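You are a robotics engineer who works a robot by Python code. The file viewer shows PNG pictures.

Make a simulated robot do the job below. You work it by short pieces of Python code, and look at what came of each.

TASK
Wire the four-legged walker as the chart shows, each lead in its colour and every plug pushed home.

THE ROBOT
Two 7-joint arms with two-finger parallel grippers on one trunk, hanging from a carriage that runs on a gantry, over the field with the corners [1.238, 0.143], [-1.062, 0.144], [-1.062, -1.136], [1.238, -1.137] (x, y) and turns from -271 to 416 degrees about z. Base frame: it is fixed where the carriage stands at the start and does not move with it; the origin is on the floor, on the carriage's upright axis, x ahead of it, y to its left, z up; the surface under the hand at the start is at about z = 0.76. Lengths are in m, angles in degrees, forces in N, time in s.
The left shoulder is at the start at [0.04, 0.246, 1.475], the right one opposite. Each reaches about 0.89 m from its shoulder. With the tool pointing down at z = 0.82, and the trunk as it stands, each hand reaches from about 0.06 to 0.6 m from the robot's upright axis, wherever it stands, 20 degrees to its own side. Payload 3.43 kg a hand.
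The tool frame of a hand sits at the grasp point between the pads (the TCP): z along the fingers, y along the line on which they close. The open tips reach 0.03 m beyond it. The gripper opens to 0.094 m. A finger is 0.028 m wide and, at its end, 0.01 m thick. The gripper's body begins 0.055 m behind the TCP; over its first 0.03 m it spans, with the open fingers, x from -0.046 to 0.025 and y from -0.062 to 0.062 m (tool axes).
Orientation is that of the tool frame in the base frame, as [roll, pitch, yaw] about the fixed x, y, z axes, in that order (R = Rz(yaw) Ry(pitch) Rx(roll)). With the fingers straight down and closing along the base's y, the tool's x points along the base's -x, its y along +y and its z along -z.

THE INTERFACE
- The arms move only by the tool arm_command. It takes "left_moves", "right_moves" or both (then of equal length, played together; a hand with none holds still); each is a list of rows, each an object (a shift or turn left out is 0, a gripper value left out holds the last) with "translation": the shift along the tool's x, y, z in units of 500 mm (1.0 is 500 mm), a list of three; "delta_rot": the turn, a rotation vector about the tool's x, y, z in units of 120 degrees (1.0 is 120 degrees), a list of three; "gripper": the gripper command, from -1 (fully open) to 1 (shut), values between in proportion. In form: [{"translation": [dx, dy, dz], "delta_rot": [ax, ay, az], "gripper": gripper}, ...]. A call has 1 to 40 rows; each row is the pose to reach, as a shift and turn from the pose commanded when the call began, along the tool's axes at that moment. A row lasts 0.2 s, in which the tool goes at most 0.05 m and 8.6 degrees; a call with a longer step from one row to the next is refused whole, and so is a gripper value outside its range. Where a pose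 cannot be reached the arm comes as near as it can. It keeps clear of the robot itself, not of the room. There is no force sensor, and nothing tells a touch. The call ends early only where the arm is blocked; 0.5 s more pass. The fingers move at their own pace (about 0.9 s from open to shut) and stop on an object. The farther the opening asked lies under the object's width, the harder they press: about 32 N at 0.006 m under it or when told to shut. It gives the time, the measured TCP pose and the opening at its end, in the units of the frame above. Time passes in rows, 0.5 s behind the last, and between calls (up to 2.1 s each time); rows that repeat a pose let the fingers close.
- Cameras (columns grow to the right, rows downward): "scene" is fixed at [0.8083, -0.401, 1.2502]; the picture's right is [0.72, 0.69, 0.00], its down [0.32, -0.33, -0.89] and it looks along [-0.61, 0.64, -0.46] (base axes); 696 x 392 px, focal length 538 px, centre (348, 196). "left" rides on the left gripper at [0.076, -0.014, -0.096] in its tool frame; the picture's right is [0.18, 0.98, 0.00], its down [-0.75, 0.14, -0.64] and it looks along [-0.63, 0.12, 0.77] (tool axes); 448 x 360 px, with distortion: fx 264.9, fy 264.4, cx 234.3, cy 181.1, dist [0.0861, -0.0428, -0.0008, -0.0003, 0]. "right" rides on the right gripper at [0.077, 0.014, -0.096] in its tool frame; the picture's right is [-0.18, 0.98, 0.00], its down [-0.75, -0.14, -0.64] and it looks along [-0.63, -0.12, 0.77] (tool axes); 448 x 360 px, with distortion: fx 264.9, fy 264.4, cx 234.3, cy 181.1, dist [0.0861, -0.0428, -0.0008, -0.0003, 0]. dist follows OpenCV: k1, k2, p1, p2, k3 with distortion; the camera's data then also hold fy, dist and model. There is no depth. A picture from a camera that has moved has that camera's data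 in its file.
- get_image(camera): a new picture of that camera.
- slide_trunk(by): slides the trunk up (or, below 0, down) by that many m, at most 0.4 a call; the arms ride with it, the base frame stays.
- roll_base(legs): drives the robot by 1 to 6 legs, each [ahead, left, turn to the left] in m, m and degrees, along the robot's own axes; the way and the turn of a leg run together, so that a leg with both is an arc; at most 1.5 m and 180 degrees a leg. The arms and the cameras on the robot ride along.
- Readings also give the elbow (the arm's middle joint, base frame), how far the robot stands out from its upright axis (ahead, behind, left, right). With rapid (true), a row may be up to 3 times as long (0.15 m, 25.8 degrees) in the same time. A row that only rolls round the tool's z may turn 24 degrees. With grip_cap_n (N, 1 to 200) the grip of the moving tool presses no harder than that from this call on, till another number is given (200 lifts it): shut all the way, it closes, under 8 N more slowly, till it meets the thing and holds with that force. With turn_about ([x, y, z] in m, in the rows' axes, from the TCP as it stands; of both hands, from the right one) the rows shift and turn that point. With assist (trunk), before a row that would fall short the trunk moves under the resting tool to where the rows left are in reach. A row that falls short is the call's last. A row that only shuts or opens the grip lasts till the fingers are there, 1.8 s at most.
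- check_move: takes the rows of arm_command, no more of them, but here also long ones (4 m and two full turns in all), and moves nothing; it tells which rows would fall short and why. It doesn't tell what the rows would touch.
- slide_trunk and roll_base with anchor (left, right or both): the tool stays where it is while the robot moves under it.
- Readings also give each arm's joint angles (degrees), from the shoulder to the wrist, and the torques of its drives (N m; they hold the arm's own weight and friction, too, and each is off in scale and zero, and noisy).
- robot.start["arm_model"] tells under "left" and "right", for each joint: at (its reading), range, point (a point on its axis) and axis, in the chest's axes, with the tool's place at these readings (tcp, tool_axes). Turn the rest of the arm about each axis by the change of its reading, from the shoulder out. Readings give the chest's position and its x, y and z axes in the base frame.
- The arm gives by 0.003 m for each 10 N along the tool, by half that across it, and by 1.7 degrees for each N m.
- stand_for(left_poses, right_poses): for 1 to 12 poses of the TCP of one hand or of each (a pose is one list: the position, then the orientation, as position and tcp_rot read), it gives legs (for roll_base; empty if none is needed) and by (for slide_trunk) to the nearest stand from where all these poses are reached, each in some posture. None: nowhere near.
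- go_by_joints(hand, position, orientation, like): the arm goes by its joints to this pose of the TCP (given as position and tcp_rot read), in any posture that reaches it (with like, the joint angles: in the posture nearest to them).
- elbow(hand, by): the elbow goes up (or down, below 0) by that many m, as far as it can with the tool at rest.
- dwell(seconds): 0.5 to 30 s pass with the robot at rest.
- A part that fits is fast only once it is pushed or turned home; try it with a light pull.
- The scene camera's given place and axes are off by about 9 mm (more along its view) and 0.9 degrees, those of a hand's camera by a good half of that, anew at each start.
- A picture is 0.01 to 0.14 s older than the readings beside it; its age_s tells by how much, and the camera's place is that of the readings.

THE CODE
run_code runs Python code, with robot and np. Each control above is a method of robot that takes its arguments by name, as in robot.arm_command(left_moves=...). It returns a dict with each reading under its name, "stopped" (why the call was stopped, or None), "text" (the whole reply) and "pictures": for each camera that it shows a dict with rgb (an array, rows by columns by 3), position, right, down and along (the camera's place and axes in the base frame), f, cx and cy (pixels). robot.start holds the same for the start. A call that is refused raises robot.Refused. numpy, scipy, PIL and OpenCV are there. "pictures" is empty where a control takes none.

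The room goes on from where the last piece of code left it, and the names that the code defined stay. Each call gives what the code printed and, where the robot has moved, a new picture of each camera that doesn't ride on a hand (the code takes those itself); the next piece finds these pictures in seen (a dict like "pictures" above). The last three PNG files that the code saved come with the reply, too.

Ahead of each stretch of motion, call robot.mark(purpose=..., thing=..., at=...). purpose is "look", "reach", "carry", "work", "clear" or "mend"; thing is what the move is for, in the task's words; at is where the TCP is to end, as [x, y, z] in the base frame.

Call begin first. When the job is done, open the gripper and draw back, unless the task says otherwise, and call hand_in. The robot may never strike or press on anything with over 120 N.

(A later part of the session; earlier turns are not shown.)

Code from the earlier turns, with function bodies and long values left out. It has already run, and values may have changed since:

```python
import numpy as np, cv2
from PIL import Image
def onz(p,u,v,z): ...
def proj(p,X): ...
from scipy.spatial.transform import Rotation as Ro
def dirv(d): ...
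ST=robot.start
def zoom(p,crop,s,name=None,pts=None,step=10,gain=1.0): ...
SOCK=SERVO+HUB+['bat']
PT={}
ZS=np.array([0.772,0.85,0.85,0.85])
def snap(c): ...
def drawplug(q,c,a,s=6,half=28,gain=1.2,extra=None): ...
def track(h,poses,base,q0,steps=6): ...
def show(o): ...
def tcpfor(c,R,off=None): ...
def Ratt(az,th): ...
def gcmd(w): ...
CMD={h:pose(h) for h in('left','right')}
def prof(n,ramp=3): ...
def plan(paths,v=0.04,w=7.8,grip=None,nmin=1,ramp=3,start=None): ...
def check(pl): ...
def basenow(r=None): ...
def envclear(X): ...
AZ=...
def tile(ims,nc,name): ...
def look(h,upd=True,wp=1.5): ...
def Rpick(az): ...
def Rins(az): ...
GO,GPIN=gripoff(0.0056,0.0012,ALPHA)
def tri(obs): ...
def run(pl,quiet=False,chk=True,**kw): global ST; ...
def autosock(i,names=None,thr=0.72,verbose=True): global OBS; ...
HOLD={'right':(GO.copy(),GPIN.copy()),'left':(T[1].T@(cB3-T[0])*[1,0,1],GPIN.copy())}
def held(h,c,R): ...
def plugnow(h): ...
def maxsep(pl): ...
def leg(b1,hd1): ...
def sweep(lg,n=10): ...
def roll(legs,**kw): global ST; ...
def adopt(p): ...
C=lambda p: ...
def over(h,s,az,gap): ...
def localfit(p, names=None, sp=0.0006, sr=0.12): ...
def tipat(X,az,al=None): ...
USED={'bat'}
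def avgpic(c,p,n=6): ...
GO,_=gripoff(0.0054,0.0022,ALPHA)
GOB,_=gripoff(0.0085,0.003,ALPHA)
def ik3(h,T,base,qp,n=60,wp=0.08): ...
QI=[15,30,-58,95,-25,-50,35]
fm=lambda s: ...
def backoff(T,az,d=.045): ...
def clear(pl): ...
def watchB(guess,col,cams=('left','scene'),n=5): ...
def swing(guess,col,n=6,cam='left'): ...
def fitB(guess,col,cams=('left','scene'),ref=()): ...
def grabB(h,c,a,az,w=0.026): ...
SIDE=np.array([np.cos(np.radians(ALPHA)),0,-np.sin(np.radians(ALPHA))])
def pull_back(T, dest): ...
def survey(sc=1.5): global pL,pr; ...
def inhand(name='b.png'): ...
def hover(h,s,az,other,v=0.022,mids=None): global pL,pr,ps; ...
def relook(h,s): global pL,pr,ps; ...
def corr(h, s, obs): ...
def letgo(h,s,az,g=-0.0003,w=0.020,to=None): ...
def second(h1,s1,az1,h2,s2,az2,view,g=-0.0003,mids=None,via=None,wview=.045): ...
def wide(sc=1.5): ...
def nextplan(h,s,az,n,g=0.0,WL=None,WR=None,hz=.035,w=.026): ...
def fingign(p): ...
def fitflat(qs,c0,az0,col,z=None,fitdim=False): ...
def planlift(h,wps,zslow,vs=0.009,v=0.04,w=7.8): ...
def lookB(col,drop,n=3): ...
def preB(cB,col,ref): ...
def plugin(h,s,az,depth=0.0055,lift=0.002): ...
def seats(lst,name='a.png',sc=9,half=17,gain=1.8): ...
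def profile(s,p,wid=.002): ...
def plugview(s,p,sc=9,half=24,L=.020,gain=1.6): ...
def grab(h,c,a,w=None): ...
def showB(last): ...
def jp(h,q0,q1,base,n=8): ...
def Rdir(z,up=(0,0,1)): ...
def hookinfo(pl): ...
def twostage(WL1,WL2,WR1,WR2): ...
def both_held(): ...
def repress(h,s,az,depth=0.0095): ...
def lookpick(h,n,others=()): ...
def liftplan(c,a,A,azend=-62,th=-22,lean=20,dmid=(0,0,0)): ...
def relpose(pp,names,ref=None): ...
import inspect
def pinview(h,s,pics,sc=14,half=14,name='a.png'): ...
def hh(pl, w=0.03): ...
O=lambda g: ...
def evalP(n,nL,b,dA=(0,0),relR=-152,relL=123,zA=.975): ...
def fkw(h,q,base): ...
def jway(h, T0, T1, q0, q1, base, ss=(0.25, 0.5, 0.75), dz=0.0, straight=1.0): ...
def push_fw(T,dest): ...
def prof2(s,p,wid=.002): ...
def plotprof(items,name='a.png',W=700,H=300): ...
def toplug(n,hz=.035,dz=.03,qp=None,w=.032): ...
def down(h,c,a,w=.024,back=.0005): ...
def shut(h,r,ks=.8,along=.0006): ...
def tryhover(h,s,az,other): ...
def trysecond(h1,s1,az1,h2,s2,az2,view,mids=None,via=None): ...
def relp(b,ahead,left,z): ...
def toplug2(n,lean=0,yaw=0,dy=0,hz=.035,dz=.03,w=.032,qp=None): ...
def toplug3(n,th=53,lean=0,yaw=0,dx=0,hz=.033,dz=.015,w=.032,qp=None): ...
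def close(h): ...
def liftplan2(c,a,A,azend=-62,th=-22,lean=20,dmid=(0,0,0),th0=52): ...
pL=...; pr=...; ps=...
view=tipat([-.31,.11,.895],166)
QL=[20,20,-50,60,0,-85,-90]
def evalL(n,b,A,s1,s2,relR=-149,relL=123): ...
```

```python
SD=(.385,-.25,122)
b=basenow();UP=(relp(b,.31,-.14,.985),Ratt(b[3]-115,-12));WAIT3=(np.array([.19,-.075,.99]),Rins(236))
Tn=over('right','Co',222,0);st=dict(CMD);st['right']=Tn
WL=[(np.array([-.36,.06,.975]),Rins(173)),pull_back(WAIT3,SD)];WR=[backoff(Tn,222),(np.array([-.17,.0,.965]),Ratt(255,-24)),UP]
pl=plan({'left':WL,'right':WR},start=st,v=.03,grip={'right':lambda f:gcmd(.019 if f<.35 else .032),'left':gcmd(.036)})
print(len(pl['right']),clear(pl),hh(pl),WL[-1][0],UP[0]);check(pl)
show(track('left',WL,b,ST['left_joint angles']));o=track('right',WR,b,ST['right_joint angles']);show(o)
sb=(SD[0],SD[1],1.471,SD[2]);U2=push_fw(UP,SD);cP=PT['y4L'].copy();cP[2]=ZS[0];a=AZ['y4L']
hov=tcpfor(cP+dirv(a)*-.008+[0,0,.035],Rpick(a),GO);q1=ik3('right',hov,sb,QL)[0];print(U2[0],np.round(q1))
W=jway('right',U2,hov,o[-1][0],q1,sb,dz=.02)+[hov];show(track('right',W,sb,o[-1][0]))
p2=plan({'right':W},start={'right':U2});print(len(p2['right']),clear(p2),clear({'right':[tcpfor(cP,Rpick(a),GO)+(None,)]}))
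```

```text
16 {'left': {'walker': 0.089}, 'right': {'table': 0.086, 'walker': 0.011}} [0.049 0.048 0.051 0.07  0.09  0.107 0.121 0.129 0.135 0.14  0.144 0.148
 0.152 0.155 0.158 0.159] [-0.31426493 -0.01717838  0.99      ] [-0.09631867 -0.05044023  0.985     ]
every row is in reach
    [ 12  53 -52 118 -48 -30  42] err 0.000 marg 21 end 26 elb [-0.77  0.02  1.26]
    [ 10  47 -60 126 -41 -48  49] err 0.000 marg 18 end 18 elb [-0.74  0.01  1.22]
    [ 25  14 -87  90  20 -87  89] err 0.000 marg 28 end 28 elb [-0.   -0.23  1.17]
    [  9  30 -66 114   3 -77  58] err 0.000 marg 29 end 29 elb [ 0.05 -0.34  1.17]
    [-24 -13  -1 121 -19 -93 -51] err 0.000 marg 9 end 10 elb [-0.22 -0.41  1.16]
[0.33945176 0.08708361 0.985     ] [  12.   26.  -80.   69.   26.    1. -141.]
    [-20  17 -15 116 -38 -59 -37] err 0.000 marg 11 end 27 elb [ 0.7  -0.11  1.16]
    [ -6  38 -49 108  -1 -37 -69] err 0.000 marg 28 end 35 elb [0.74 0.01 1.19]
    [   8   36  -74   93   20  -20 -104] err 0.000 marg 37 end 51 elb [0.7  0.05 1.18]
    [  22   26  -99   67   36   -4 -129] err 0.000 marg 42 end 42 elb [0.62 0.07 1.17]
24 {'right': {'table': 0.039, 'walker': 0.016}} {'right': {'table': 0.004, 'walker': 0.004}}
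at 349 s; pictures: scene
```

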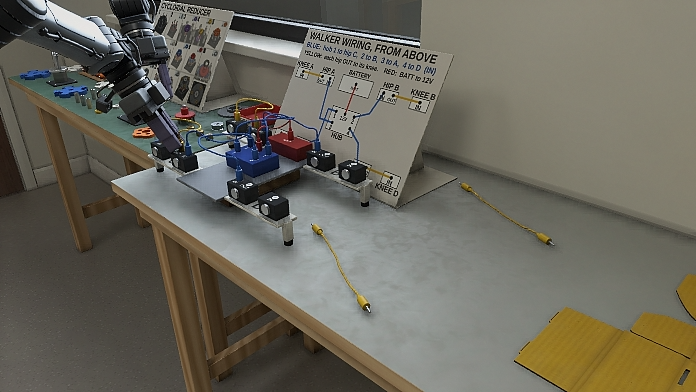

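```python
UP=(relp(b,.32,-.13,.985),Ratt(b[3]-132,-18));WR=[backoff(Tn,222),(np.array([-.17,.01,.965]),Ratt(255,-24)),UP]
pl=plan({'left':WL,'right':WR},start=st,v=.03,grip={'right':lambda f:gcmd(.019 if f<.38 else .030),'left':gcmd(.036)});print(hh(pl).min(),clear(pl));check(pl)
letgo('right','Co',222,0.0,w=.019,to=UP[0]);run(pl)
survey()
a1=avgpic('left',pL);a2=avgpic('right',pr);a3=avgpic('scene',snap('scene'))
def vis(s,p):u,v=proj(C(p),PT[s])[0];return 15<u<p['rgb'].shape[1]-15 and 12<v<300
tile([plugview(s,p,sc=10,half=19,gain=1.3) for s,p in[('kC',a2),('Co',a2),('Ci',a2),('kC',a1),('Co',a1),('Ci',a1),('kC',a3),('Co',a3),('h4',a2),('h3',a2),('h1',a2),('h4',a1)] if vis(s,p)][:10],5,'a.png')
```

```text
0.048 {'left': {'walker': 0.09}, 'right': {'table': 0.086, 'walker': 0.011}}
every row is in reach
left [-0.3163 -0.0174  0.9887] err mm [-2.  -0.2 -1.3] deg [-0.35  0.2  -0.29] open 0.036 q [-15  29 -28 124 -58 -55  33] elb [-0.72 -0.12  1.17]
right [-0.1024 -0.0391  0.9824] err mm [-1.  -1.9 -2.6] deg [0.08 0.56 0.05] open 0.03 q [ 14  43 -49 118 -64 -51  76] elb [ 0.12 -0.35  1.22]
t 353.0 rows 14
367 {}
368 {'Bo': ([-2.3, -1.9], 0.86), 'kB': ([-2.7, -1.7], 0.8), 'Do': ([-1.8, -0.9], 0.89)}
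right n 3 shift mm [0.9 0.3 0.6] deg [ 0.04 -0.05 -0.12] rms px 0.02
at 353 s; pictures: scene, c.png, a.png
```

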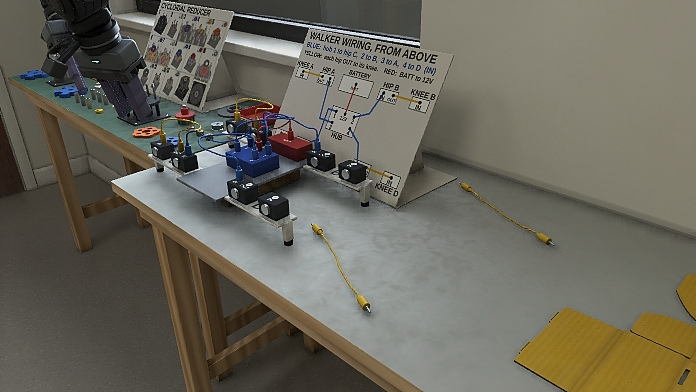

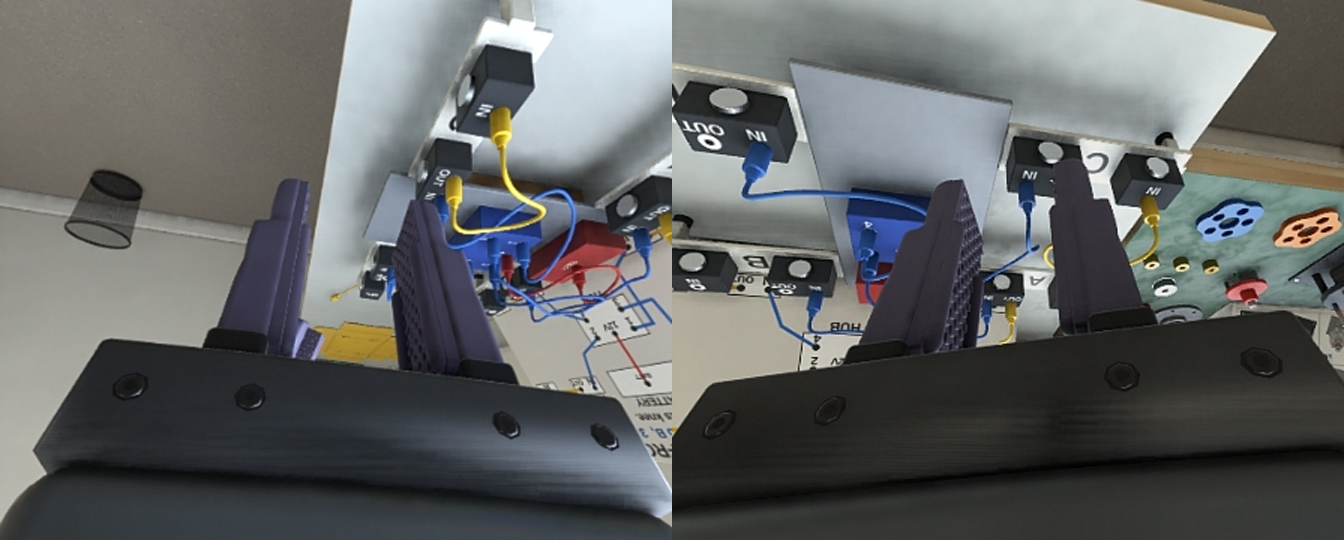

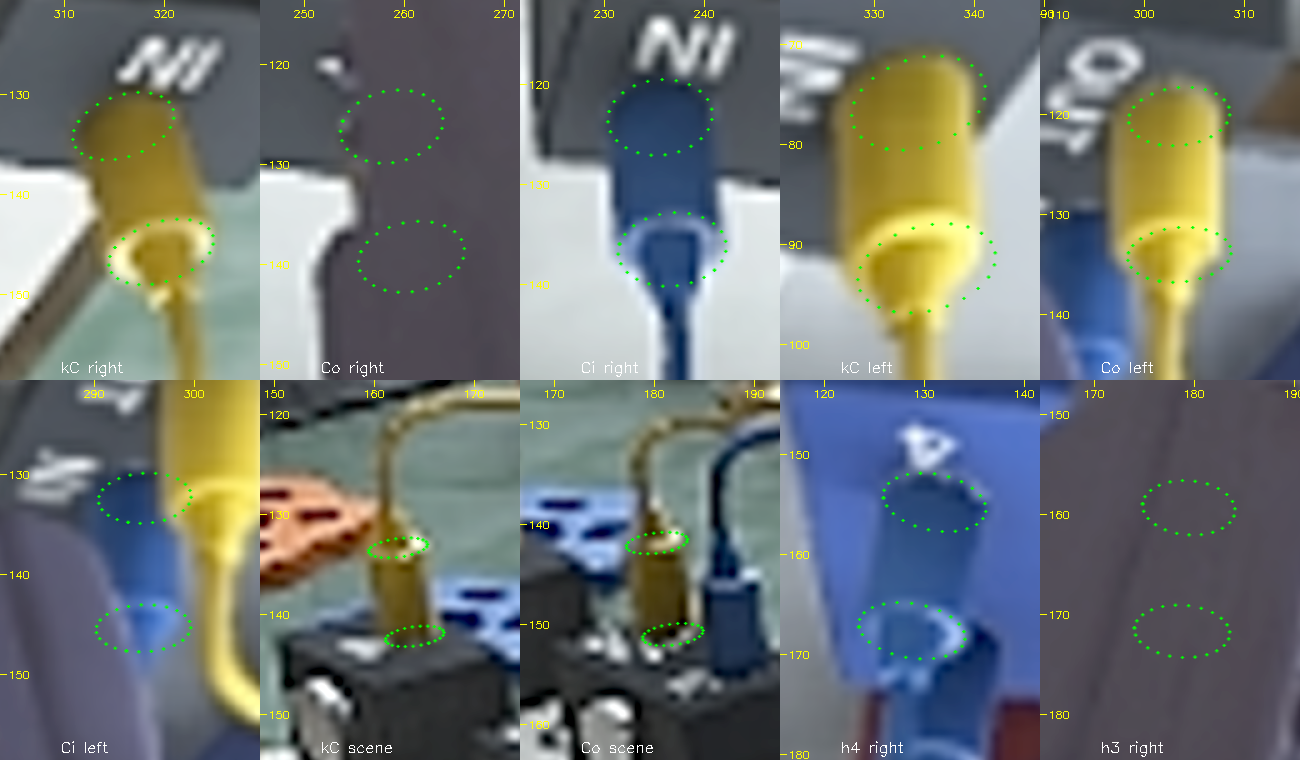

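```python
n='y4L';cP=PT[n].copy();cP[2]=ZS[0];a=AZ[n]
robot.mark(purpose='reach',thing='plug of third yellow lead',at=tcpfor(cP,Rpick(a),GO)[0].tolist())
lg=leg(SD[:2],SD[2]);sw=sweep(lg);print(lg,sw);assert min(sw.values())>.02
roll([lg]);survey();ps=snap('scene')
ims=[]
for p,hf in((pL,45),(pr,45),(ps,36)):
    q=C(p);u,v=proj(q,[.19,.10,.78])[0];cr=(int(u-hf),int(v-hf),int(u-hf)+2*hf,int(v-hf)+2*hf);sc=450//(2*hf);print(p['cam'],cr)
    ims.append(cv2.resize(zoom(avgpic(p['cam'],q),cr,sc,gain=1.2,step=10),(450,450)))
tile(ims,3,'a.png')
```

```text
[-0.02650440642693907, -0.7659451380180989, 56.00437567424433] {'table': 0.196, 'walker': 0.133, 'chart': 0.267, 'wall': 0.39, 'cam': 0.215}
base [  0.3875  -0.2451   1.4718 122.7524] None t 357.3
370 {'kD': ([0.9, -1.7], 0.9)}
left n 1 shift mm [-0.7  0.5  0.7] deg [0.05 0.04 0.02] rms px 0.02
371 {}
left (257, 40, 347, 130)
right (207, 50, 297, 140)
scene (272, 195, 344, 267)
at 357 s; pictures: scene, c.png, a.png
```

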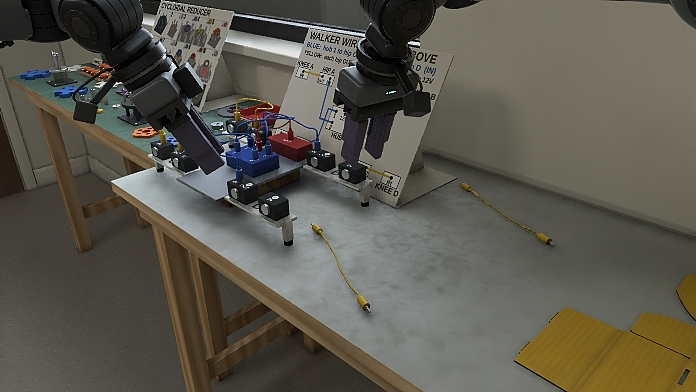

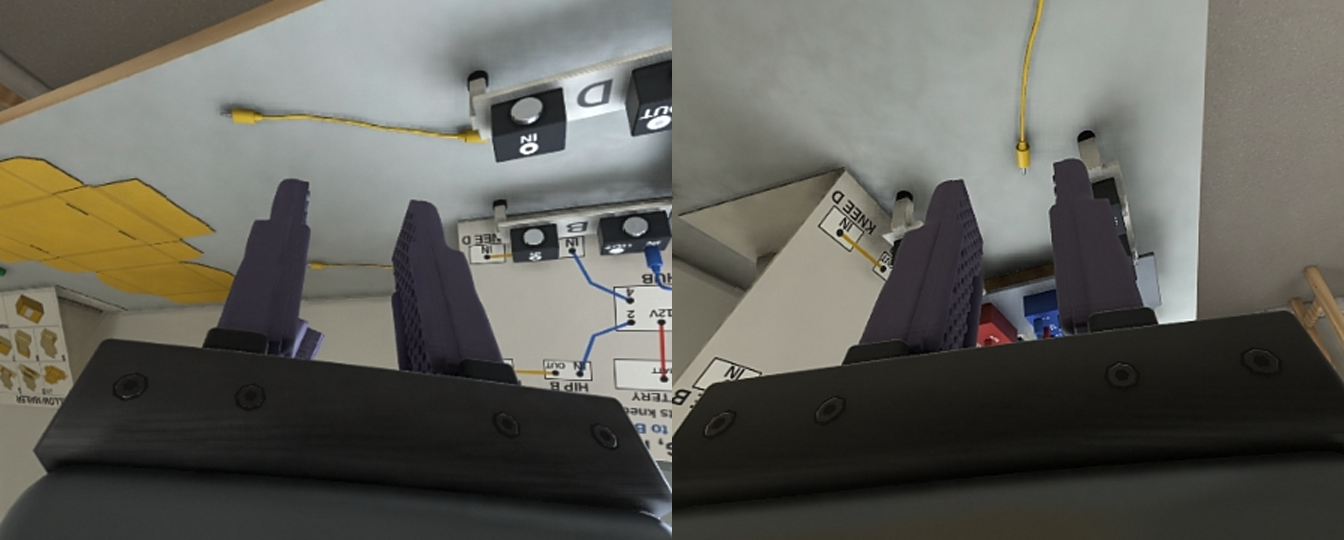

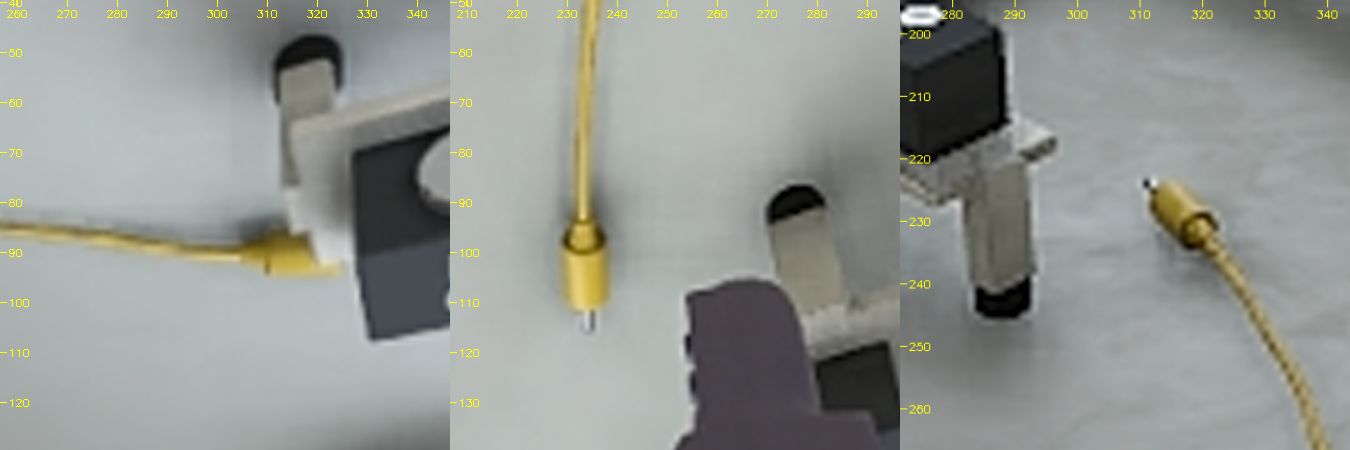

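```python
print('plate corner',np.round(tri([(C(ps),296.3,216.3),(C(pL),320.5,94.7)]),4),'foot',np.round(onz(C(ps),288,243.5,.759),4),np.round(onz(C(pr),275.7,91,.759),4))
c,a2,dm=fitflat([C(pr)],PT['y4L'],160,'y',fitdim=True);print(c,a2,dm)
c2,a3,dm=fitflat([C(ps)],PT['y4L'],160,'y',fitdim=True);print(c2,a3,dm)
b=basenow()
def toplugL(n,hz=.035,back=.012,dz=.02,w=.026,th=58,ss=(.25,.5,.75)):
    cP=PT[n].copy();cP[2]=ZS[0];a=AZ[n];b=basenow()
    hov=tcpfor(cP-dirv(a)*back+[0,0,hz],Ratt(a,th),GO);q1=ik3('right',hov,b,QL)[0]
    W=jway('right',CMD['right'],hov,np.array(ST['right_joint angles']),q1,b,dz=dz,ss=ss)+[hov]
    pl=plan({'right':W},grip={'right':gcmd(w)},w=8.2);print(len(pl['right']),clear(pl),hh(pl).min(),np.round(q1))
    check({'right':pl['right']+[tcpfor(cP+[0,0,z],Rpick(a),GO)+(None,) for z in(.014,0)]});show(track('right',W,b,ST['right_joint angles']));return pl
pl=toplugL('y4L')
```

```text
plate corner [0.167  0.0942 0.8039] foot [0.1669 0.0714 0.759 ] [0.1669 0.0722 0.759 ]
[0.17541818 0.12994694 0.76506598] 162.68859314691196 [0.0057624  0.01711862]
[0.17435939 0.12965329 0.76506598] 162.08621688724983 [0.00574663 0.01278043]
26 {'right': {'table': 0.04, 'walker': 0.017}} 0.127 [  12.   28.  -80.   73.   24.   -5. -142.]
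every row is in reach
    [ 22  48 -63 112 -43 -34  30] err 0.000 marg 26 end 32 elb [0.71 0.13 1.25]
    [ 17  46 -66 104 -24 -25 -25] err 0.000 marg 33 end 39 elb [0.71 0.12 1.23]
    [ 13  40 -72  94   0 -18 -84] err 0.000 marg 40 end 50 elb [0.7  0.09 1.2 ]
    [  22   28  -99   72   33  -10 -130] err 0.000 marg 42 end 42 elb [0.62 0.09 1.18]
at 357 s; pictures: scene
```

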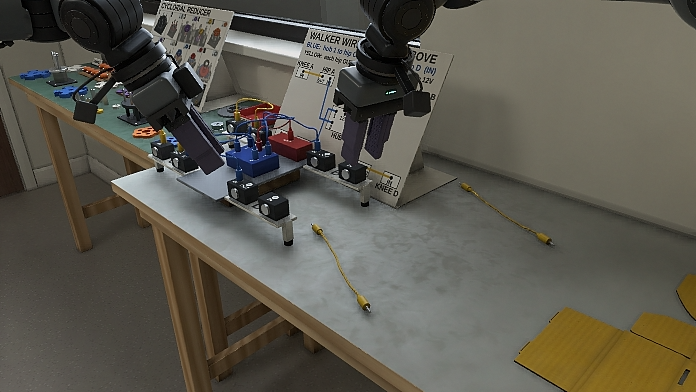

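```python
c,a2,dm=fitflat([C(pr),C(ps)],c,162,'y',fitdim=True);print(c,a2,dm)
PT['y4L']=c.copy();AZ['y4L']=a2
src=inspect.getsource(envclear).replace("box([-.3,.05,.755],[.185,.095,.803]),box([-.3,.24,.755],[.185,.285,.803])","box([-.3,.05,.755],[.168,.095,.805]),box([.15,.063,.755],[.176,.081,.805]),box([-.3,.24,.755],[.168,.285,.805]),box([.15,.253,.755],[.176,.271,.805])")
exec(src)
pl=toplugL('y4L',back=.014);print(clear({'right':[tcpfor(c+[0,0,z],Rpick(a2),GO)+(None,) for z in(0,.007,.014,.025)]}))
```

```text
[0.17512857 0.129947   0.76506598] 162.292080786011 [0.00571421 0.01640544]
26 {'right': {'table': 0.04, 'walker': 0.017}} 0.127 [  14.   26.  -79.   70.   21.   -3. -141.]
every row is in reach
    [ 23  47 -63 111 -44 -33  30] err 0.000 marg 26 end 33 elb [0.71 0.14 1.24]
    [ 19  45 -66 103 -25 -25 -25] err 0.000 marg 34 end 41 elb [0.7  0.12 1.23]
    [ 16  38 -72  92  -2 -17 -83] err 0.000 marg 42 end 52 elb [0.68 0.1  1.2 ]
    [  25   26  -99   69   30   -8 -128] err 0.000 marg 43 end 43 elb [0.61 0.1  1.18]
{'right': {'table': 0.004, 'walker': 0.011}}
at 357 s; pictures: scene
```

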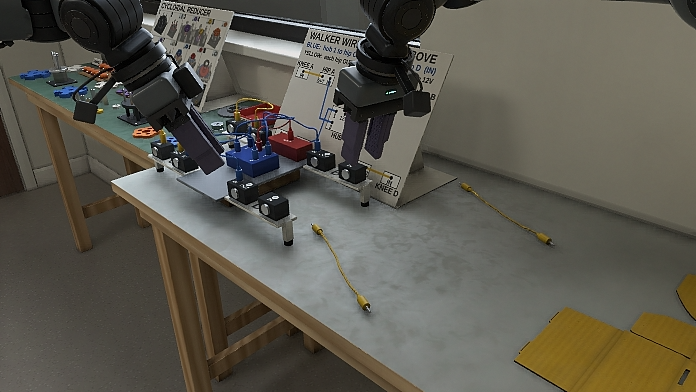

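```python
run(pl)
p=look('right',wp=0.7);autosock(p['id'],[n for n in SOCK if n not in USED]);localfit(p,sp=.001);adopt(p)
q=C(p);c,a,dm=fitflat([q],PT['y4L'],AZ['y4L'],'y',fitdim=True);print(np.round(c,4),np.round((c-PT['y4L'])*1000,1),a,dm)
Image.fromarray(np.hstack([cv2.resize(p['rgb'],(672,540),interpolation=cv2.INTER_CUBIC),drawplug(q,c,dirv(a),9,30,gain=1.4)])).save('a.png')
```

```text
right [0.2123 0.1176 0.8226] err mm [ 0.4 -0.6 -0. ] deg [ 0.1  -0.03 -0.06] open 0.0262 q [  24   26  -97   70   29   -8 -130] elb [0.61 0.09 1.18]
t 362.9 rows 26
373 {'kD': ([-1.2, -0.9], 0.86)}
right n 1 shift mm [ 0.3  0.6 -0.7] deg [ 0.   -0.01 -0.01] rms px 0.01
[0.1742 0.1304 0.7651] [-0.9  0.4  0. ] 162.69398746230115 [0.00578587 0.01872863]
at 363 s; pictures: scene, a.png
```

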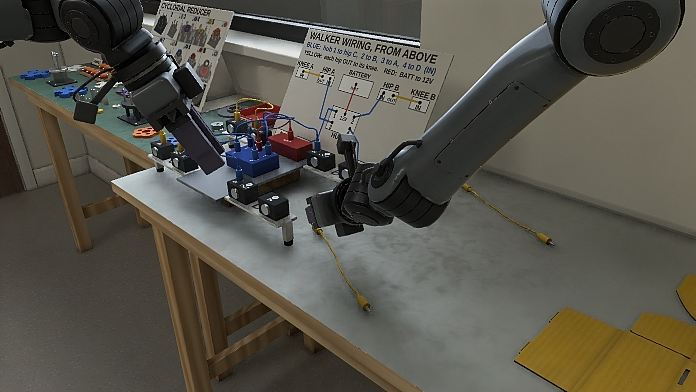

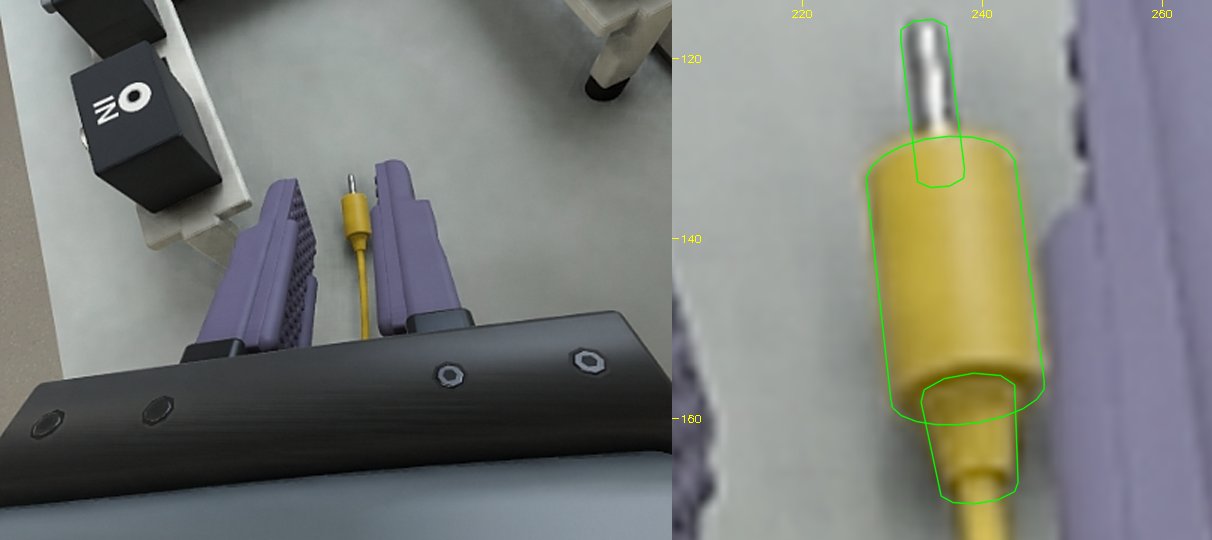

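```python
p,r=down('right',c,a,w=.023)
```

```text
right [0.1989 0.1226 0.7874] err mm [-0.7  0.1  1.6] deg [-0.07 -0.4  -0.08] open 0.0233 q [  21   18  -95   51   32    4 -127] elb [0.57 0.06 1.16]
t 364.4 rows 6
plug in tool [-7.1 -0.1 34.1] want [-6.1  0.  32.8] along pin 0.6 side -1.5 az 162.5 [0.0058 0.0186]
at 364 s; pictures: scene, a.png
```

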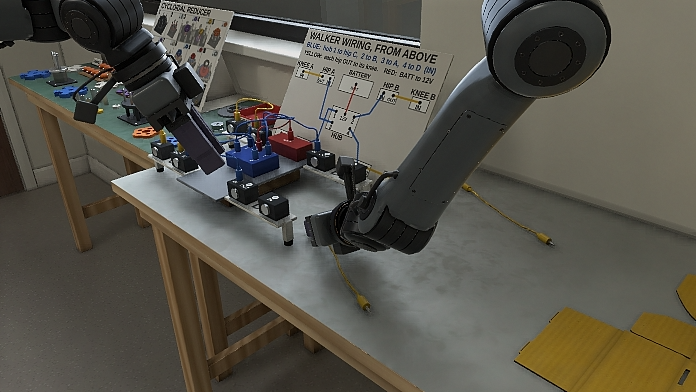

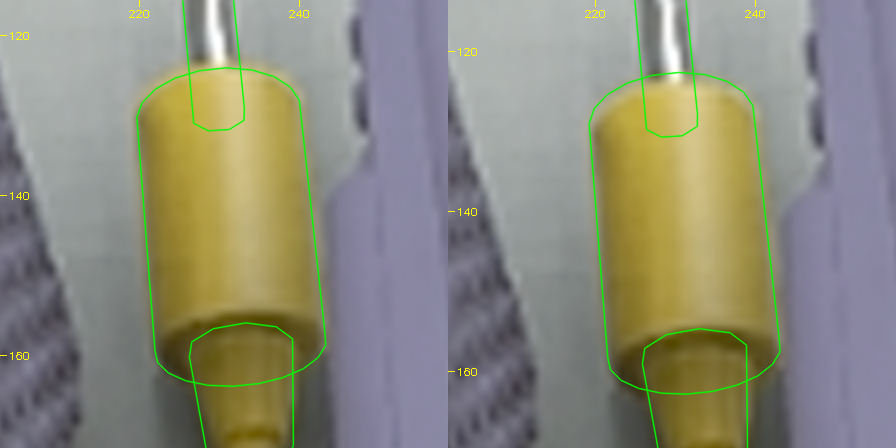

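```python
p=close('right');HOLD['right']=(GO+GPIN*.0005-SIDE*.0008,GPIN.copy())
def liftL(c,a,A,azend,th=-22):
    c=np.array(c);A=np.array(A);da=a-azend
    P=lambda f,z:np.r_[(c+(A-c)*f)[:2],z]
    W=[(CMD['right'][0]+[0,0,.005],CMD['right'][1]),tcpfor(c-dirv(a)*.015+[0,0,.035],Ratt(a,54),GO),tcpfor(P(.45,.87),Ratt(a-.16*da,20),GO),tcpfor(P(.85,.915),Ratt(a-.55*da,-6),GO),tcpfor(A,Ratt(azend,th),GO)]
    pl=planlift('right',W,W[-1][0][2]-.06,w=8.2);print(len(pl['right']),clear(pl),hh(pl).min());check(pl);show(track('right',W,basenow(),ST['right_joint angles'])[1:]);return pl
A=np.array([.365,.075,.975]);pl=liftL(c,a,A,8)
B=A-dirv(8)*.033-[0,0,.152]
for az in(235,245,255):print(az,fm(ik3('left',tcpfor(B,Rins(az),GOB),basenow(),QI)),hh({'right':[pl['right'][-1]],'left':[tcpfor(B,Rins(az),GOB)+(None,)]},.02))
```

```text
right [0.1988 0.1224 0.7872] err mm [-0.8 -0.1  1.4] deg [ 0.3   0.01 -0.02] open 0.0104 q [  21   17  -95   51   33    4 -127] elb [0.57 0.06 1.16]
t 365.2 rows 1
26 {'right': {'table': 0.013, 'walker': 0.011}} 0.105
every row is in reach
    [  27   27 -100   72   26  -13 -127] err 0.000 marg 42 end 45 elb [0.61 0.11 1.19]
    [ 25  33 -74 101 -33 -60 -87] err 0.000 marg 43 end 43 elb [0.64 0.12 1.2 ]
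    [ 54  38 -95 106 -67 -29  17] err 0.029 marg 0 end 16 elb [0.6  0.21 1.3 ]
    [ 30  63 -75 128 -44 -36  61] err 0.000 marg 15 end 15 elb [0.76 0.16 1.32]
235 [ 12  11 -69  81 -19 -44  21] m19 [0.036]
245 [ 11  11 -71  82  -9 -47  24] m19 [0.031]
255 [ 10  10 -75  82   2 -50  28] m18 [0.027]
at 365 s; pictures: scene, a.png
```

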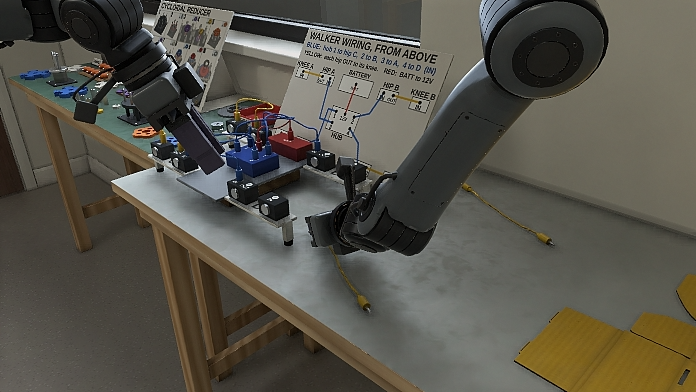

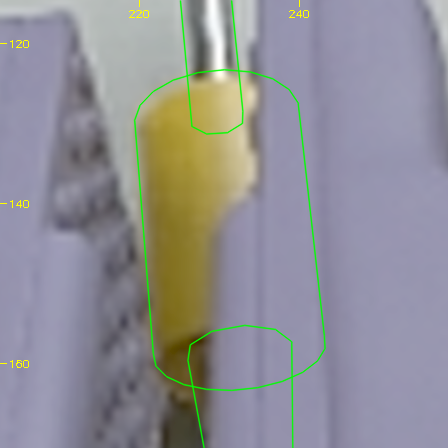

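```python
def Rtilt(az,d,ang): return Ro.from_rotvec(np.cross([0,0,-1],dirv(d))*np.radians(ang)).as_matrix()@Ratt(az,0)
print(np.allclose(Rtilt(8,188,22),Ratt(8,-22)),np.allclose(Rtilt(160,160,54),Ratt(160,54)))
def liftL(c,a,A,azend,th=-22):
    c=np.array(c);A=np.array(A);da=a-azend
    P=lambda f,z:np.r_[(c+(A-c)*f)[:2],z]
    W=[(CMD['right'][0]+[0,0,.005],CMD['right'][1]),tcpfor(c-dirv(a)*.015+[0,0,.035],Ratt(a,54),GO),tcpfor(P(.45,.865),Rtilt(a-.16*da,a,28),GO),tcpfor(P(.85,.915),Rtilt(a-.57*da,a+8,18),GO),tcpfor(A,Ratt(azend,th),GO)]
    pl=planlift('right',W,W[-1][0][2]-.06,w=8.2);print(len(pl['right']),clear(pl),hh(pl).min());check(pl);show(track('right',W,basenow(),ST['right_joint angles'])[1:]);return pl
pl=liftL(c,a,A,5)
```

```text
True True
25 {'right': {'table': 0.013, 'walker': 0.011}} 0.123
every row is in reach
    [  27   27 -100   72   26  -13 -127] err 0.000 marg 42 end 45 elb [0.61 0.11 1.19]
    [ 25  41 -79 102 -17 -43 -95] err 0.000 marg 41 end 41 elb [0.67 0.13 1.22]
    [ 10  46 -53 116 -49 -50 -18] err 0.000 marg 28 end 28 elb [0.73 0.1  1.23]
    [ 11  59 -53 128 -51 -40  59] err 0.000 marg 15 end 15 elb [0.77 0.12 1.28]
at 365 s; pictures: scene
```

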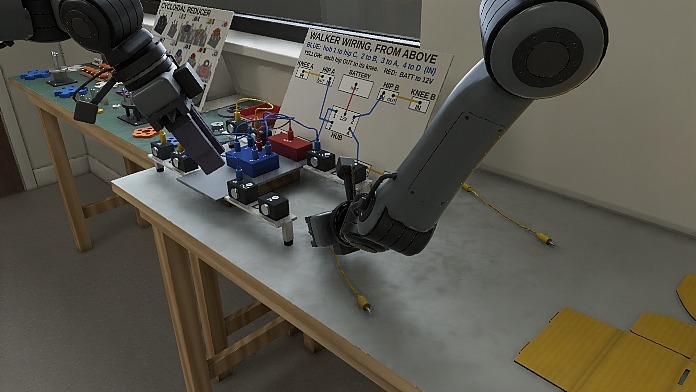

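```python
robot.mark(purpose='carry',thing='third yellow lead, lifted so its other plug hangs',at=pl['right'][-1][0].tolist())
run(pl)
pL=look('left',wp=0);ps=snap('scene');g=plugnow('right')-dirv(5)*.033-[0,0,.152]
u,v=proj(C(ps),g)[0];print(proj(C(pL),g),u,v)
Image.fromarray(np.hstack([cv2.resize(pL['rgb'],None,fx=1.5,fy=1.5,interpolation=cv2.INTER_CUBIC),zoom(ps,(int(u)-90,int(v)-130,int(u)+90,int(v)+50),3,step=20)])).save('a.png')
```

```text
right [0.384  0.0774 1.0023] err mm [ 1.1  0.8 -0.8] deg [-0.08 -0.11  0.44] open 0.0103 q [  0  54 -38 128 -58 -42  56] elb [0.78 0.09 1.26]
t 370.7 rows 25
[[195.74606903 120.32444226]] 357.43931611107666 247.37236612931923
at 371 s; pictures: scene, a.png
```

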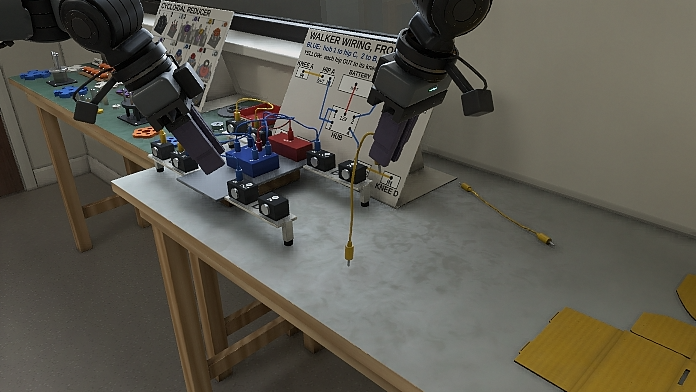

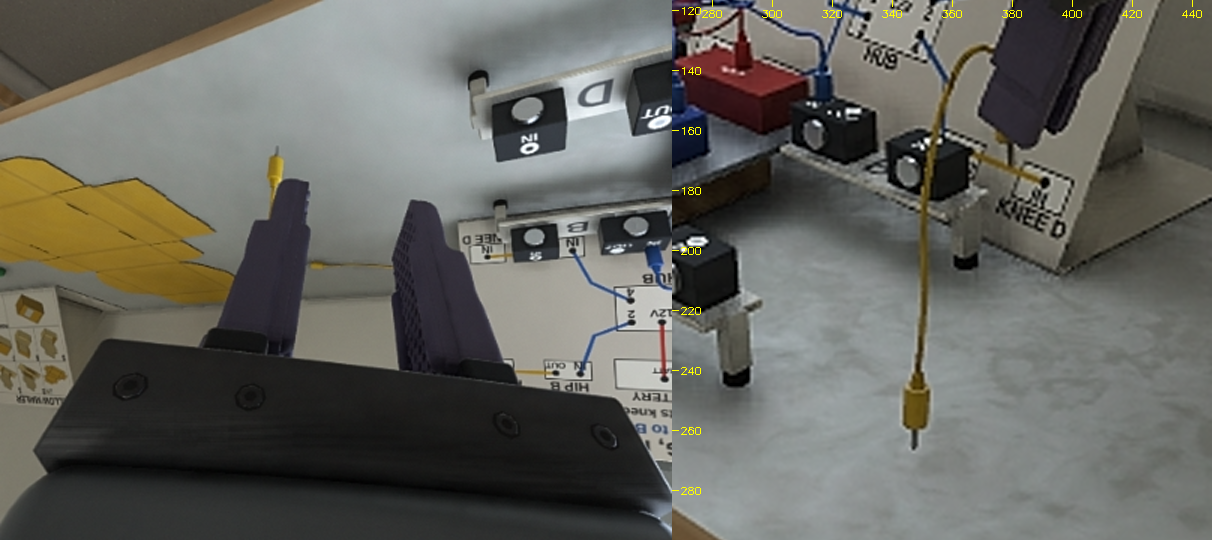

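```python
REST=['y1L','y1R']
g=tri([(C(pL),184,113),(C(ps),348,253)]);print(g)
cB,last=watchB(g,'y',n=3)
azL=243
cB=cB+[.002,0,-.002];pre=tcpfor(cB+dirv(azL)*0.04,Rins(azL),GOB);T=tcpfor(cB,Rins(azL),GOB)
pl=plan({'left':[(pre[0]+dirv(azL)*.04+[0,0,.03],pre[1]),pre,T]},v=0.035);print(clear(pl),hh(pl));check(pl);show(track('left',[pre,T],basenow(),ST['left_joint angles']))
```

```text
[0.33498229 0.04924868 0.82555947]
left [187.  113.6] sd [0. 0.] 3
scene [350.4 251.4] sd [0. 0.] 3
B [0.3338 0.0547 0.8241]
{'left': {'table': 0.061}} [0.175 0.165 0.151 0.133 0.11  0.093 0.078 0.058 0.043 0.037]
every row is in reach
    [ -1  16 -63  90  -6 -47  11] err 0.000 marg 24 end 38 elb [ 0.1  -0.37  1.14]
    [  5  11 -67  84  -7 -47  16] err 0.000 marg 34 end 34 elb [ 0.1  -0.33  1.14]
at 372 s; pictures: scene
```

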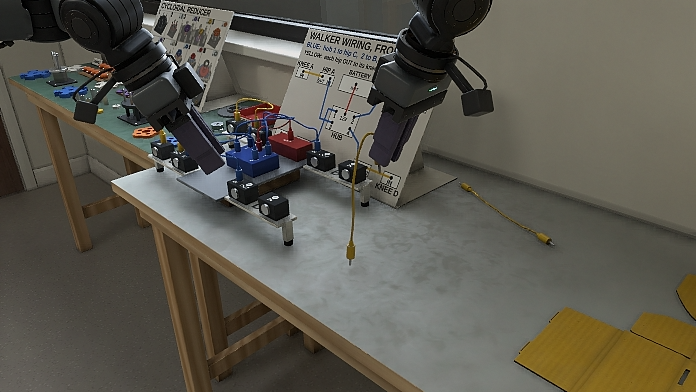

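```python
robot.mark(purpose='reach',thing='hanging plug of third yellow lead',at=T[0].tolist())
cB,aB=preB(cB+[0,.002,0],'y',REST)
```

```text
{'left': {'table': 0.061}}
left [0.3096 0.0061 0.8501] err mm [-0.   0.8  1.1] deg [ 0.05 -0.12 -0.05] open 0.036 q [ -7  12 -55  90  -5 -48   0] elb [ 0.13 -0.39  1.14]
t 374.1 rows 9
[[227.5, 179.2], [227.5, 179.2], [227.5, 179.2]]
y1R 385 res 0.26 [0.6 0.1] -14.9 False
B [0.3347 0.059  0.8234] [-0.016 -0.005 -1.   ]
at 374 s; pictures: scene, a.png
```

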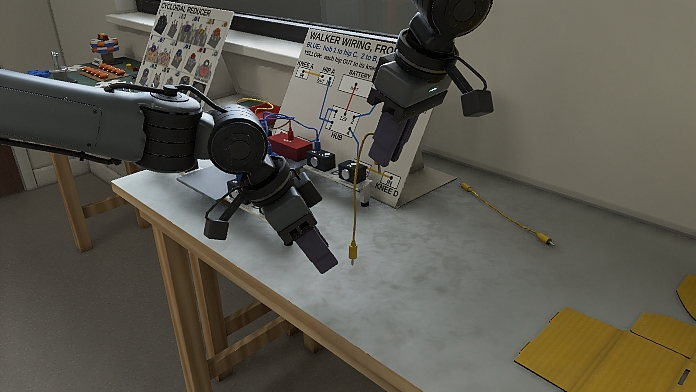

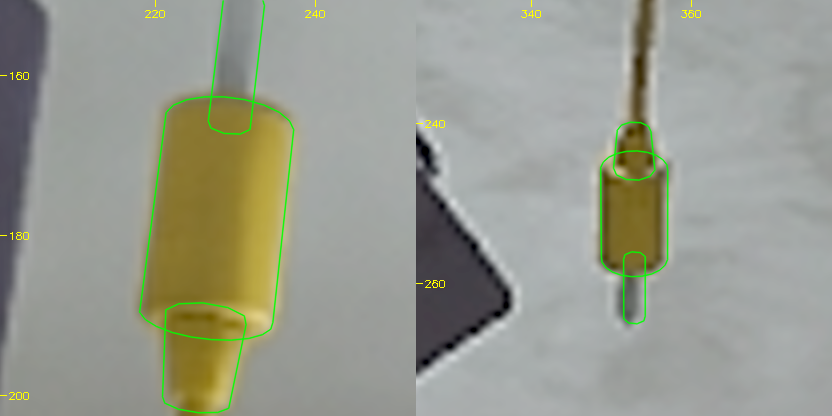

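```python
c0=cB.copy();cB,aB=fitB(cB,'y',ref=REST);print(np.round((cB-c0)*1000,1))
assert np.linalg.norm(cB-c0)<.0015
aB=np.array([-.016,-.018,-1]);aB/=np.linalg.norm(aB)
p=grabB('left',cB+[0,0,.0005]-dirv(azL)*.0003,aB,azL)
```

```text
y1R 387 res 0.27 [0.6 0.2] -14.7 False
B [0.3347 0.059  0.8236] [-0.016 -0.005 -1.   ]
[0.  0.  0.2]
left [0.3283 0.0436 0.8521] err mm [ 1.1 -0.5  0.7] deg [-0.06  0.24  0.27] open 0.0109 q [ -3   6 -56  84  -3 -51   0] elb [ 0.15 -0.35  1.13]
t 376.3 rows 7
at 376 s; pictures: scene, a.png
```

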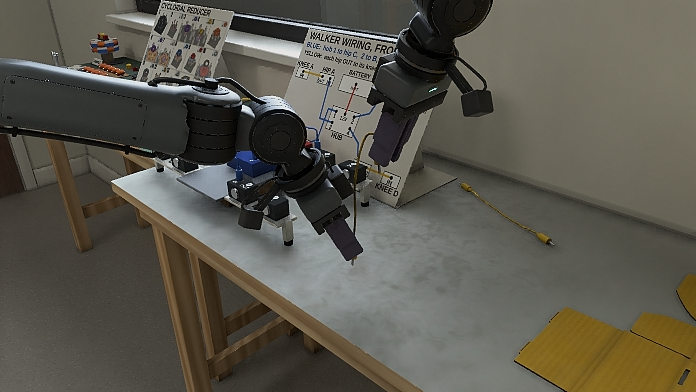

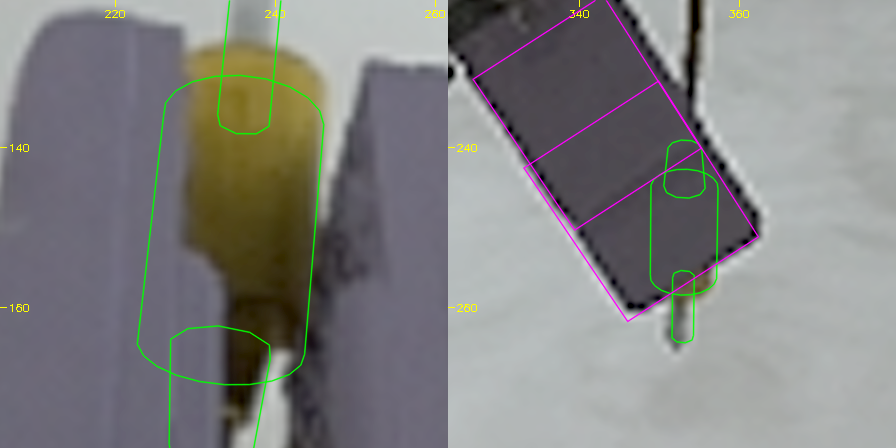

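```python
def tiltpin(deg): return GPIN*np.cos(np.radians(deg))+SIDE*np.sin(np.radians(deg))
HOLD['left']=(GOB+GPIN*.002+SIDE*.0012,tiltpin(1.0))
TL=held('left',[.052,.036,.94],Rins(284));TR=held('right',[.155,.075,.935],Rins(2))
mL=held('left',plugnow('left')+[-.05,-.035,.06],Rins(250));mR=held('right',plugnow('right')+[.0,.012,-.008],Ratt(4,-25))
WL=[mL,TL];WR=[mR,TR]
def syncplan(WL,WR,v=.024,w=6,ramp=3):
    # both hands pass their n-th waypoints together
    from scipy.spatial.transform import Slerp
    P={'left':[CMD['left']]+WL,'right':[CMD['right']]+WR};cum=[0]
    for i in range(len(WL)):
        cum.append(cum[-1]+max(max(np.linalg.norm(P[h][i+1][0]-P[h][i][0])/v,np.degrees((Ro.from_matrix(P[h][i+1][1]@P[h][i][1].T)).magnitude())/w) for h in P))
    n=1
    while prof(n,ramp)[-1]<cum[-1]:n+=1
    f=prof(n,ramp);s=np.clip(f/f[-1]*cum[-1],0,cum[-1]);out={}
    for h in P:
        X=np.array([p[0] for p in P[h]]);pos=np.array([np.interp(s,cum,X[:,k]) for k in range(3)]).T
        ext=np.vstack([X[:1],pos,pos[-1:]]);pos[:-1]=(.2*ext[:-2]+.6*ext[1:-1]+.2*ext[2:])[:-1]
        Rm=Slerp(cum,Ro.from_matrix([p[1] for p in P[h]]))(s).as_matrix();out[h]=[(pos[i],Rm[i],None) for i in range(n)]
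    return out
pl=syncplan(WL,WR);print(len(pl['left']),maxsep(pl),clear(pl),hh(pl,.012));hookinfo(pl);check(pl)
show(track('left',WL,basenow(),ST['left_joint angles']));show(track('right',WR,basenow(),ST['right_joint angles']))
```

```text
17 [0.152 0.146 0.138 0.133 0.13  0.128 0.123 0.119 0.116 0.113 0.11  0.109
 0.108 0.109 0.109 0.11  0.11 ] {'left': {'table': 0.068, 'walker': 0.08}, 'right': {}} [0.038 0.042 0.048 0.058 0.072 0.079 0.08  0.076 0.073 0.072 0.07  0.068
 0.068 0.065 0.063 0.062 0.062]
low hand, other plug (away, lateral, above, dist): [('l', 29, -19, 148, 152), ('l', 37, -23, 139, 146), ('l', 51, -30, 124, 138), ('l', 67, -39, 107, 132), ('l', 80, -49, 90, 130), ('l', 82, -58, 77, 127), ('l', 78, -66, 68, 123), ('l', 72, -73, 59, 119), ('l', 65, -80, 51, 115), ('l', 58, -86, 42, 112), ('l', 50, -91, 33, 110), ('l', 42, -96, 25, 108), ('l', 34, -101, 16, 108), ('l', 26, -104, 8, 108), ('l', 19, -107, 1, 109), ('r', 103, 35, 3, 109), ('r', 104, 35, 4, 110)]
every row is in reach
    [ -2  20 -59 103  -6 -57  16] err 0.000 marg 31 end 40 elb [ 0.08 -0.39  1.14]
    [ -4  28 -31 111 -25 -63  47] err 0.000 marg 32 end 32 elb [ 0.04 -0.42  1.16]
    [  7  60 -51 126 -44 -36  53] err 0.000 marg 16 end 17 elb [0.79 0.11 1.29]
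    [ 25  27 -62 100 -46 -46  54] err 0.000 marg 21 end 38 elb [0.6  0.11 1.19]
at 376 s; pictures: scene
```

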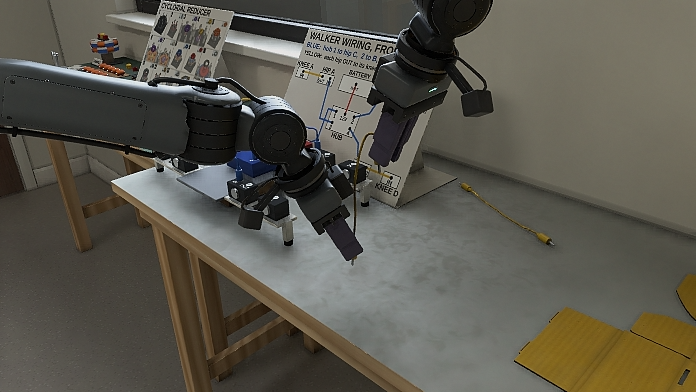

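```python
robot.mark(purpose='carry',thing='third yellow lead to knee D IN and hip D OUT',at=over('right','kD',2,0)[0].tolist())
run(pl);print(both_held());survey();inhand()
oth=held('left',[.043,.036,.904],Rins(284));tryhover('right','kD',2,oth)
```

```text
left [0.0548 0.0214 0.9689] err mm [-1.2  1.4 -0. ] deg [-0.27 -0.16 -0.35] open 0.0109 q [-14  13 -18 112 -14 -66  18] elb [ 0.13 -0.42  1.14]
right [0.1755 0.0763 0.9609] err mm [-1.1  0.5 -0.7] deg [ 0.01 -0.2   0.3 ] open 0.0103 q [ 16  22 -49  99 -49 -51  44] elb [0.6  0.07 1.16]
t 380.2 rows 17
True
391 {'kB': ([0.7, 1.3], 0.79), 'Do': ([0.1, 0.9], 0.89)}
left n 2 shift mm [-0.2 -0.4 -0.6] deg [ 0.   -0.    0.08] rms px 0.03
392 {'Bo': ([-2.7, 0.0], 0.88), 'Do': ([-2.1, -0.7], 0.88), 'kD': ([-2.1, -0.4], 0.89)}
right n 3 shift mm [ 1.7  0.5 -0.4] deg [-0.02 -0.   -0.1 ] rms px 0.06
6 [0.111 0.109 0.105 0.104 0.107 0.109] {'right': {'table': 0.099, 'walker': 0.024}, 'left': {'walker': 0.075}} [0.063 0.06  0.057 0.058 0.061 0.062]
every row is in reach
    [ 19  19 -59  84 -33 -42  35] err 0.000 marg 38 end 42 elb [0.58 0.07 1.17]
    [ -7  24 -29 105 -17 -58  35] err 0.000 marg 33 end 38 elb [ 0.06 -0.42  1.16]
seen at [99. 46.]
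at 380 s; pictures: scene, c.png, b.png
```

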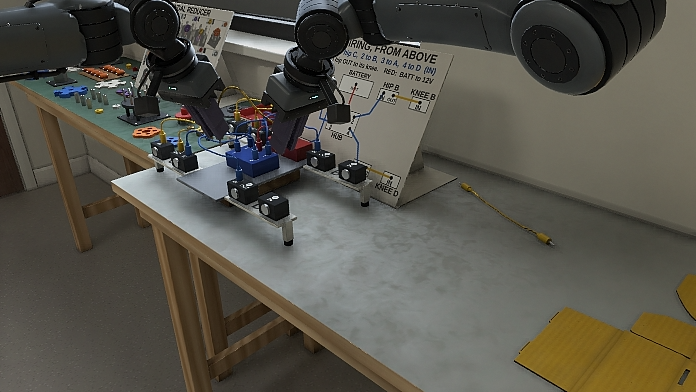

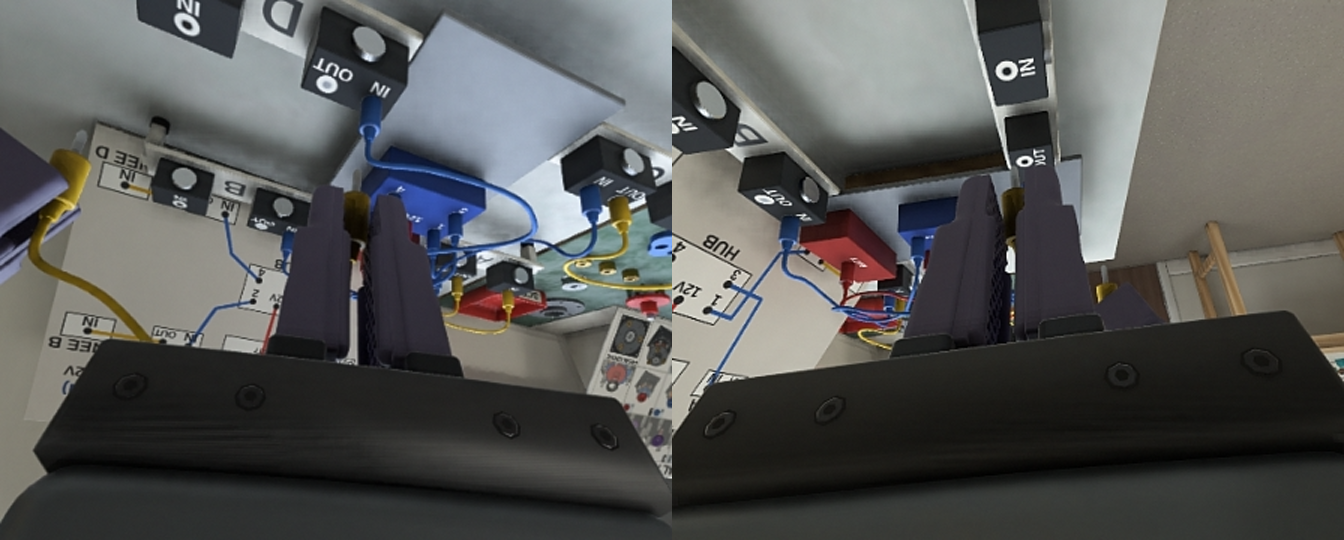

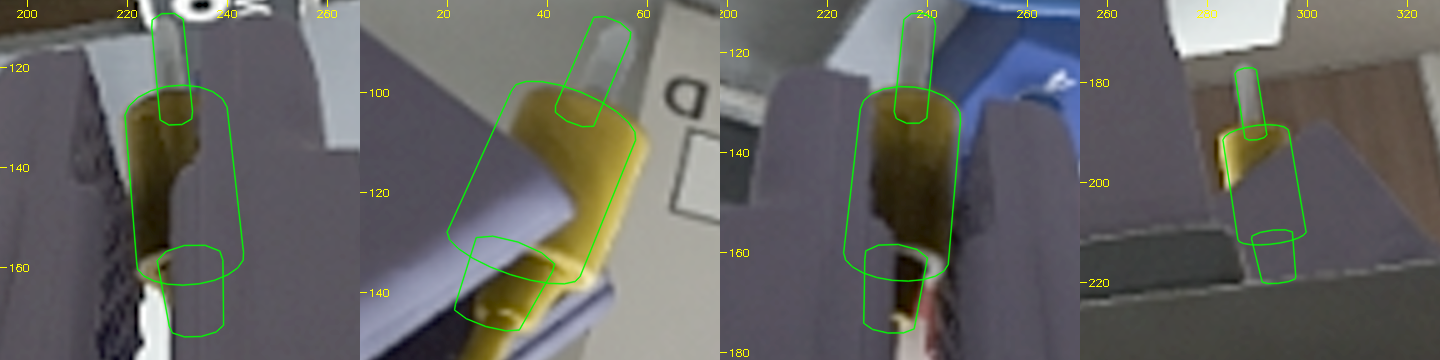

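```python
hover('right','kD',2,oth);pinview('right','kD',[pr,pL,ps],name='b.png')
```

```text
0.111 {'right': {'table': 0.099, 'walker': 0.024}, 'left': {'walker': 0.075}}
right [0.1542 0.0768 0.8876] err mm [-0.7 -1.7  0.7] deg [-0.11  0.6  -0.35] open 0.0103 q [ 17  18 -56  84 -33 -43  32] elb [0.58 0.06 1.16]
left [0.0493 0.0222 0.9314] err mm [ 2.3  2.2 -1.5] deg [0.03 0.28 0.34] open 0.0109 q [-13  14 -21 106 -10 -60  17] elb [ 0.12 -0.42  1.14]
t 381.6 rows 6
left n 2 shift mm [-0.   0.3  0.2] deg [ 0.04 -0.    0.06] rms px 0.02
right n 1 shift mm [0.2 0.6 0.6] deg [ 0.1   0.03 -0.07] rms px 0.03
tip-socket mm [-0.7  0.1  4.6]
at 382 s; pictures: scene, a.png, b.png
```

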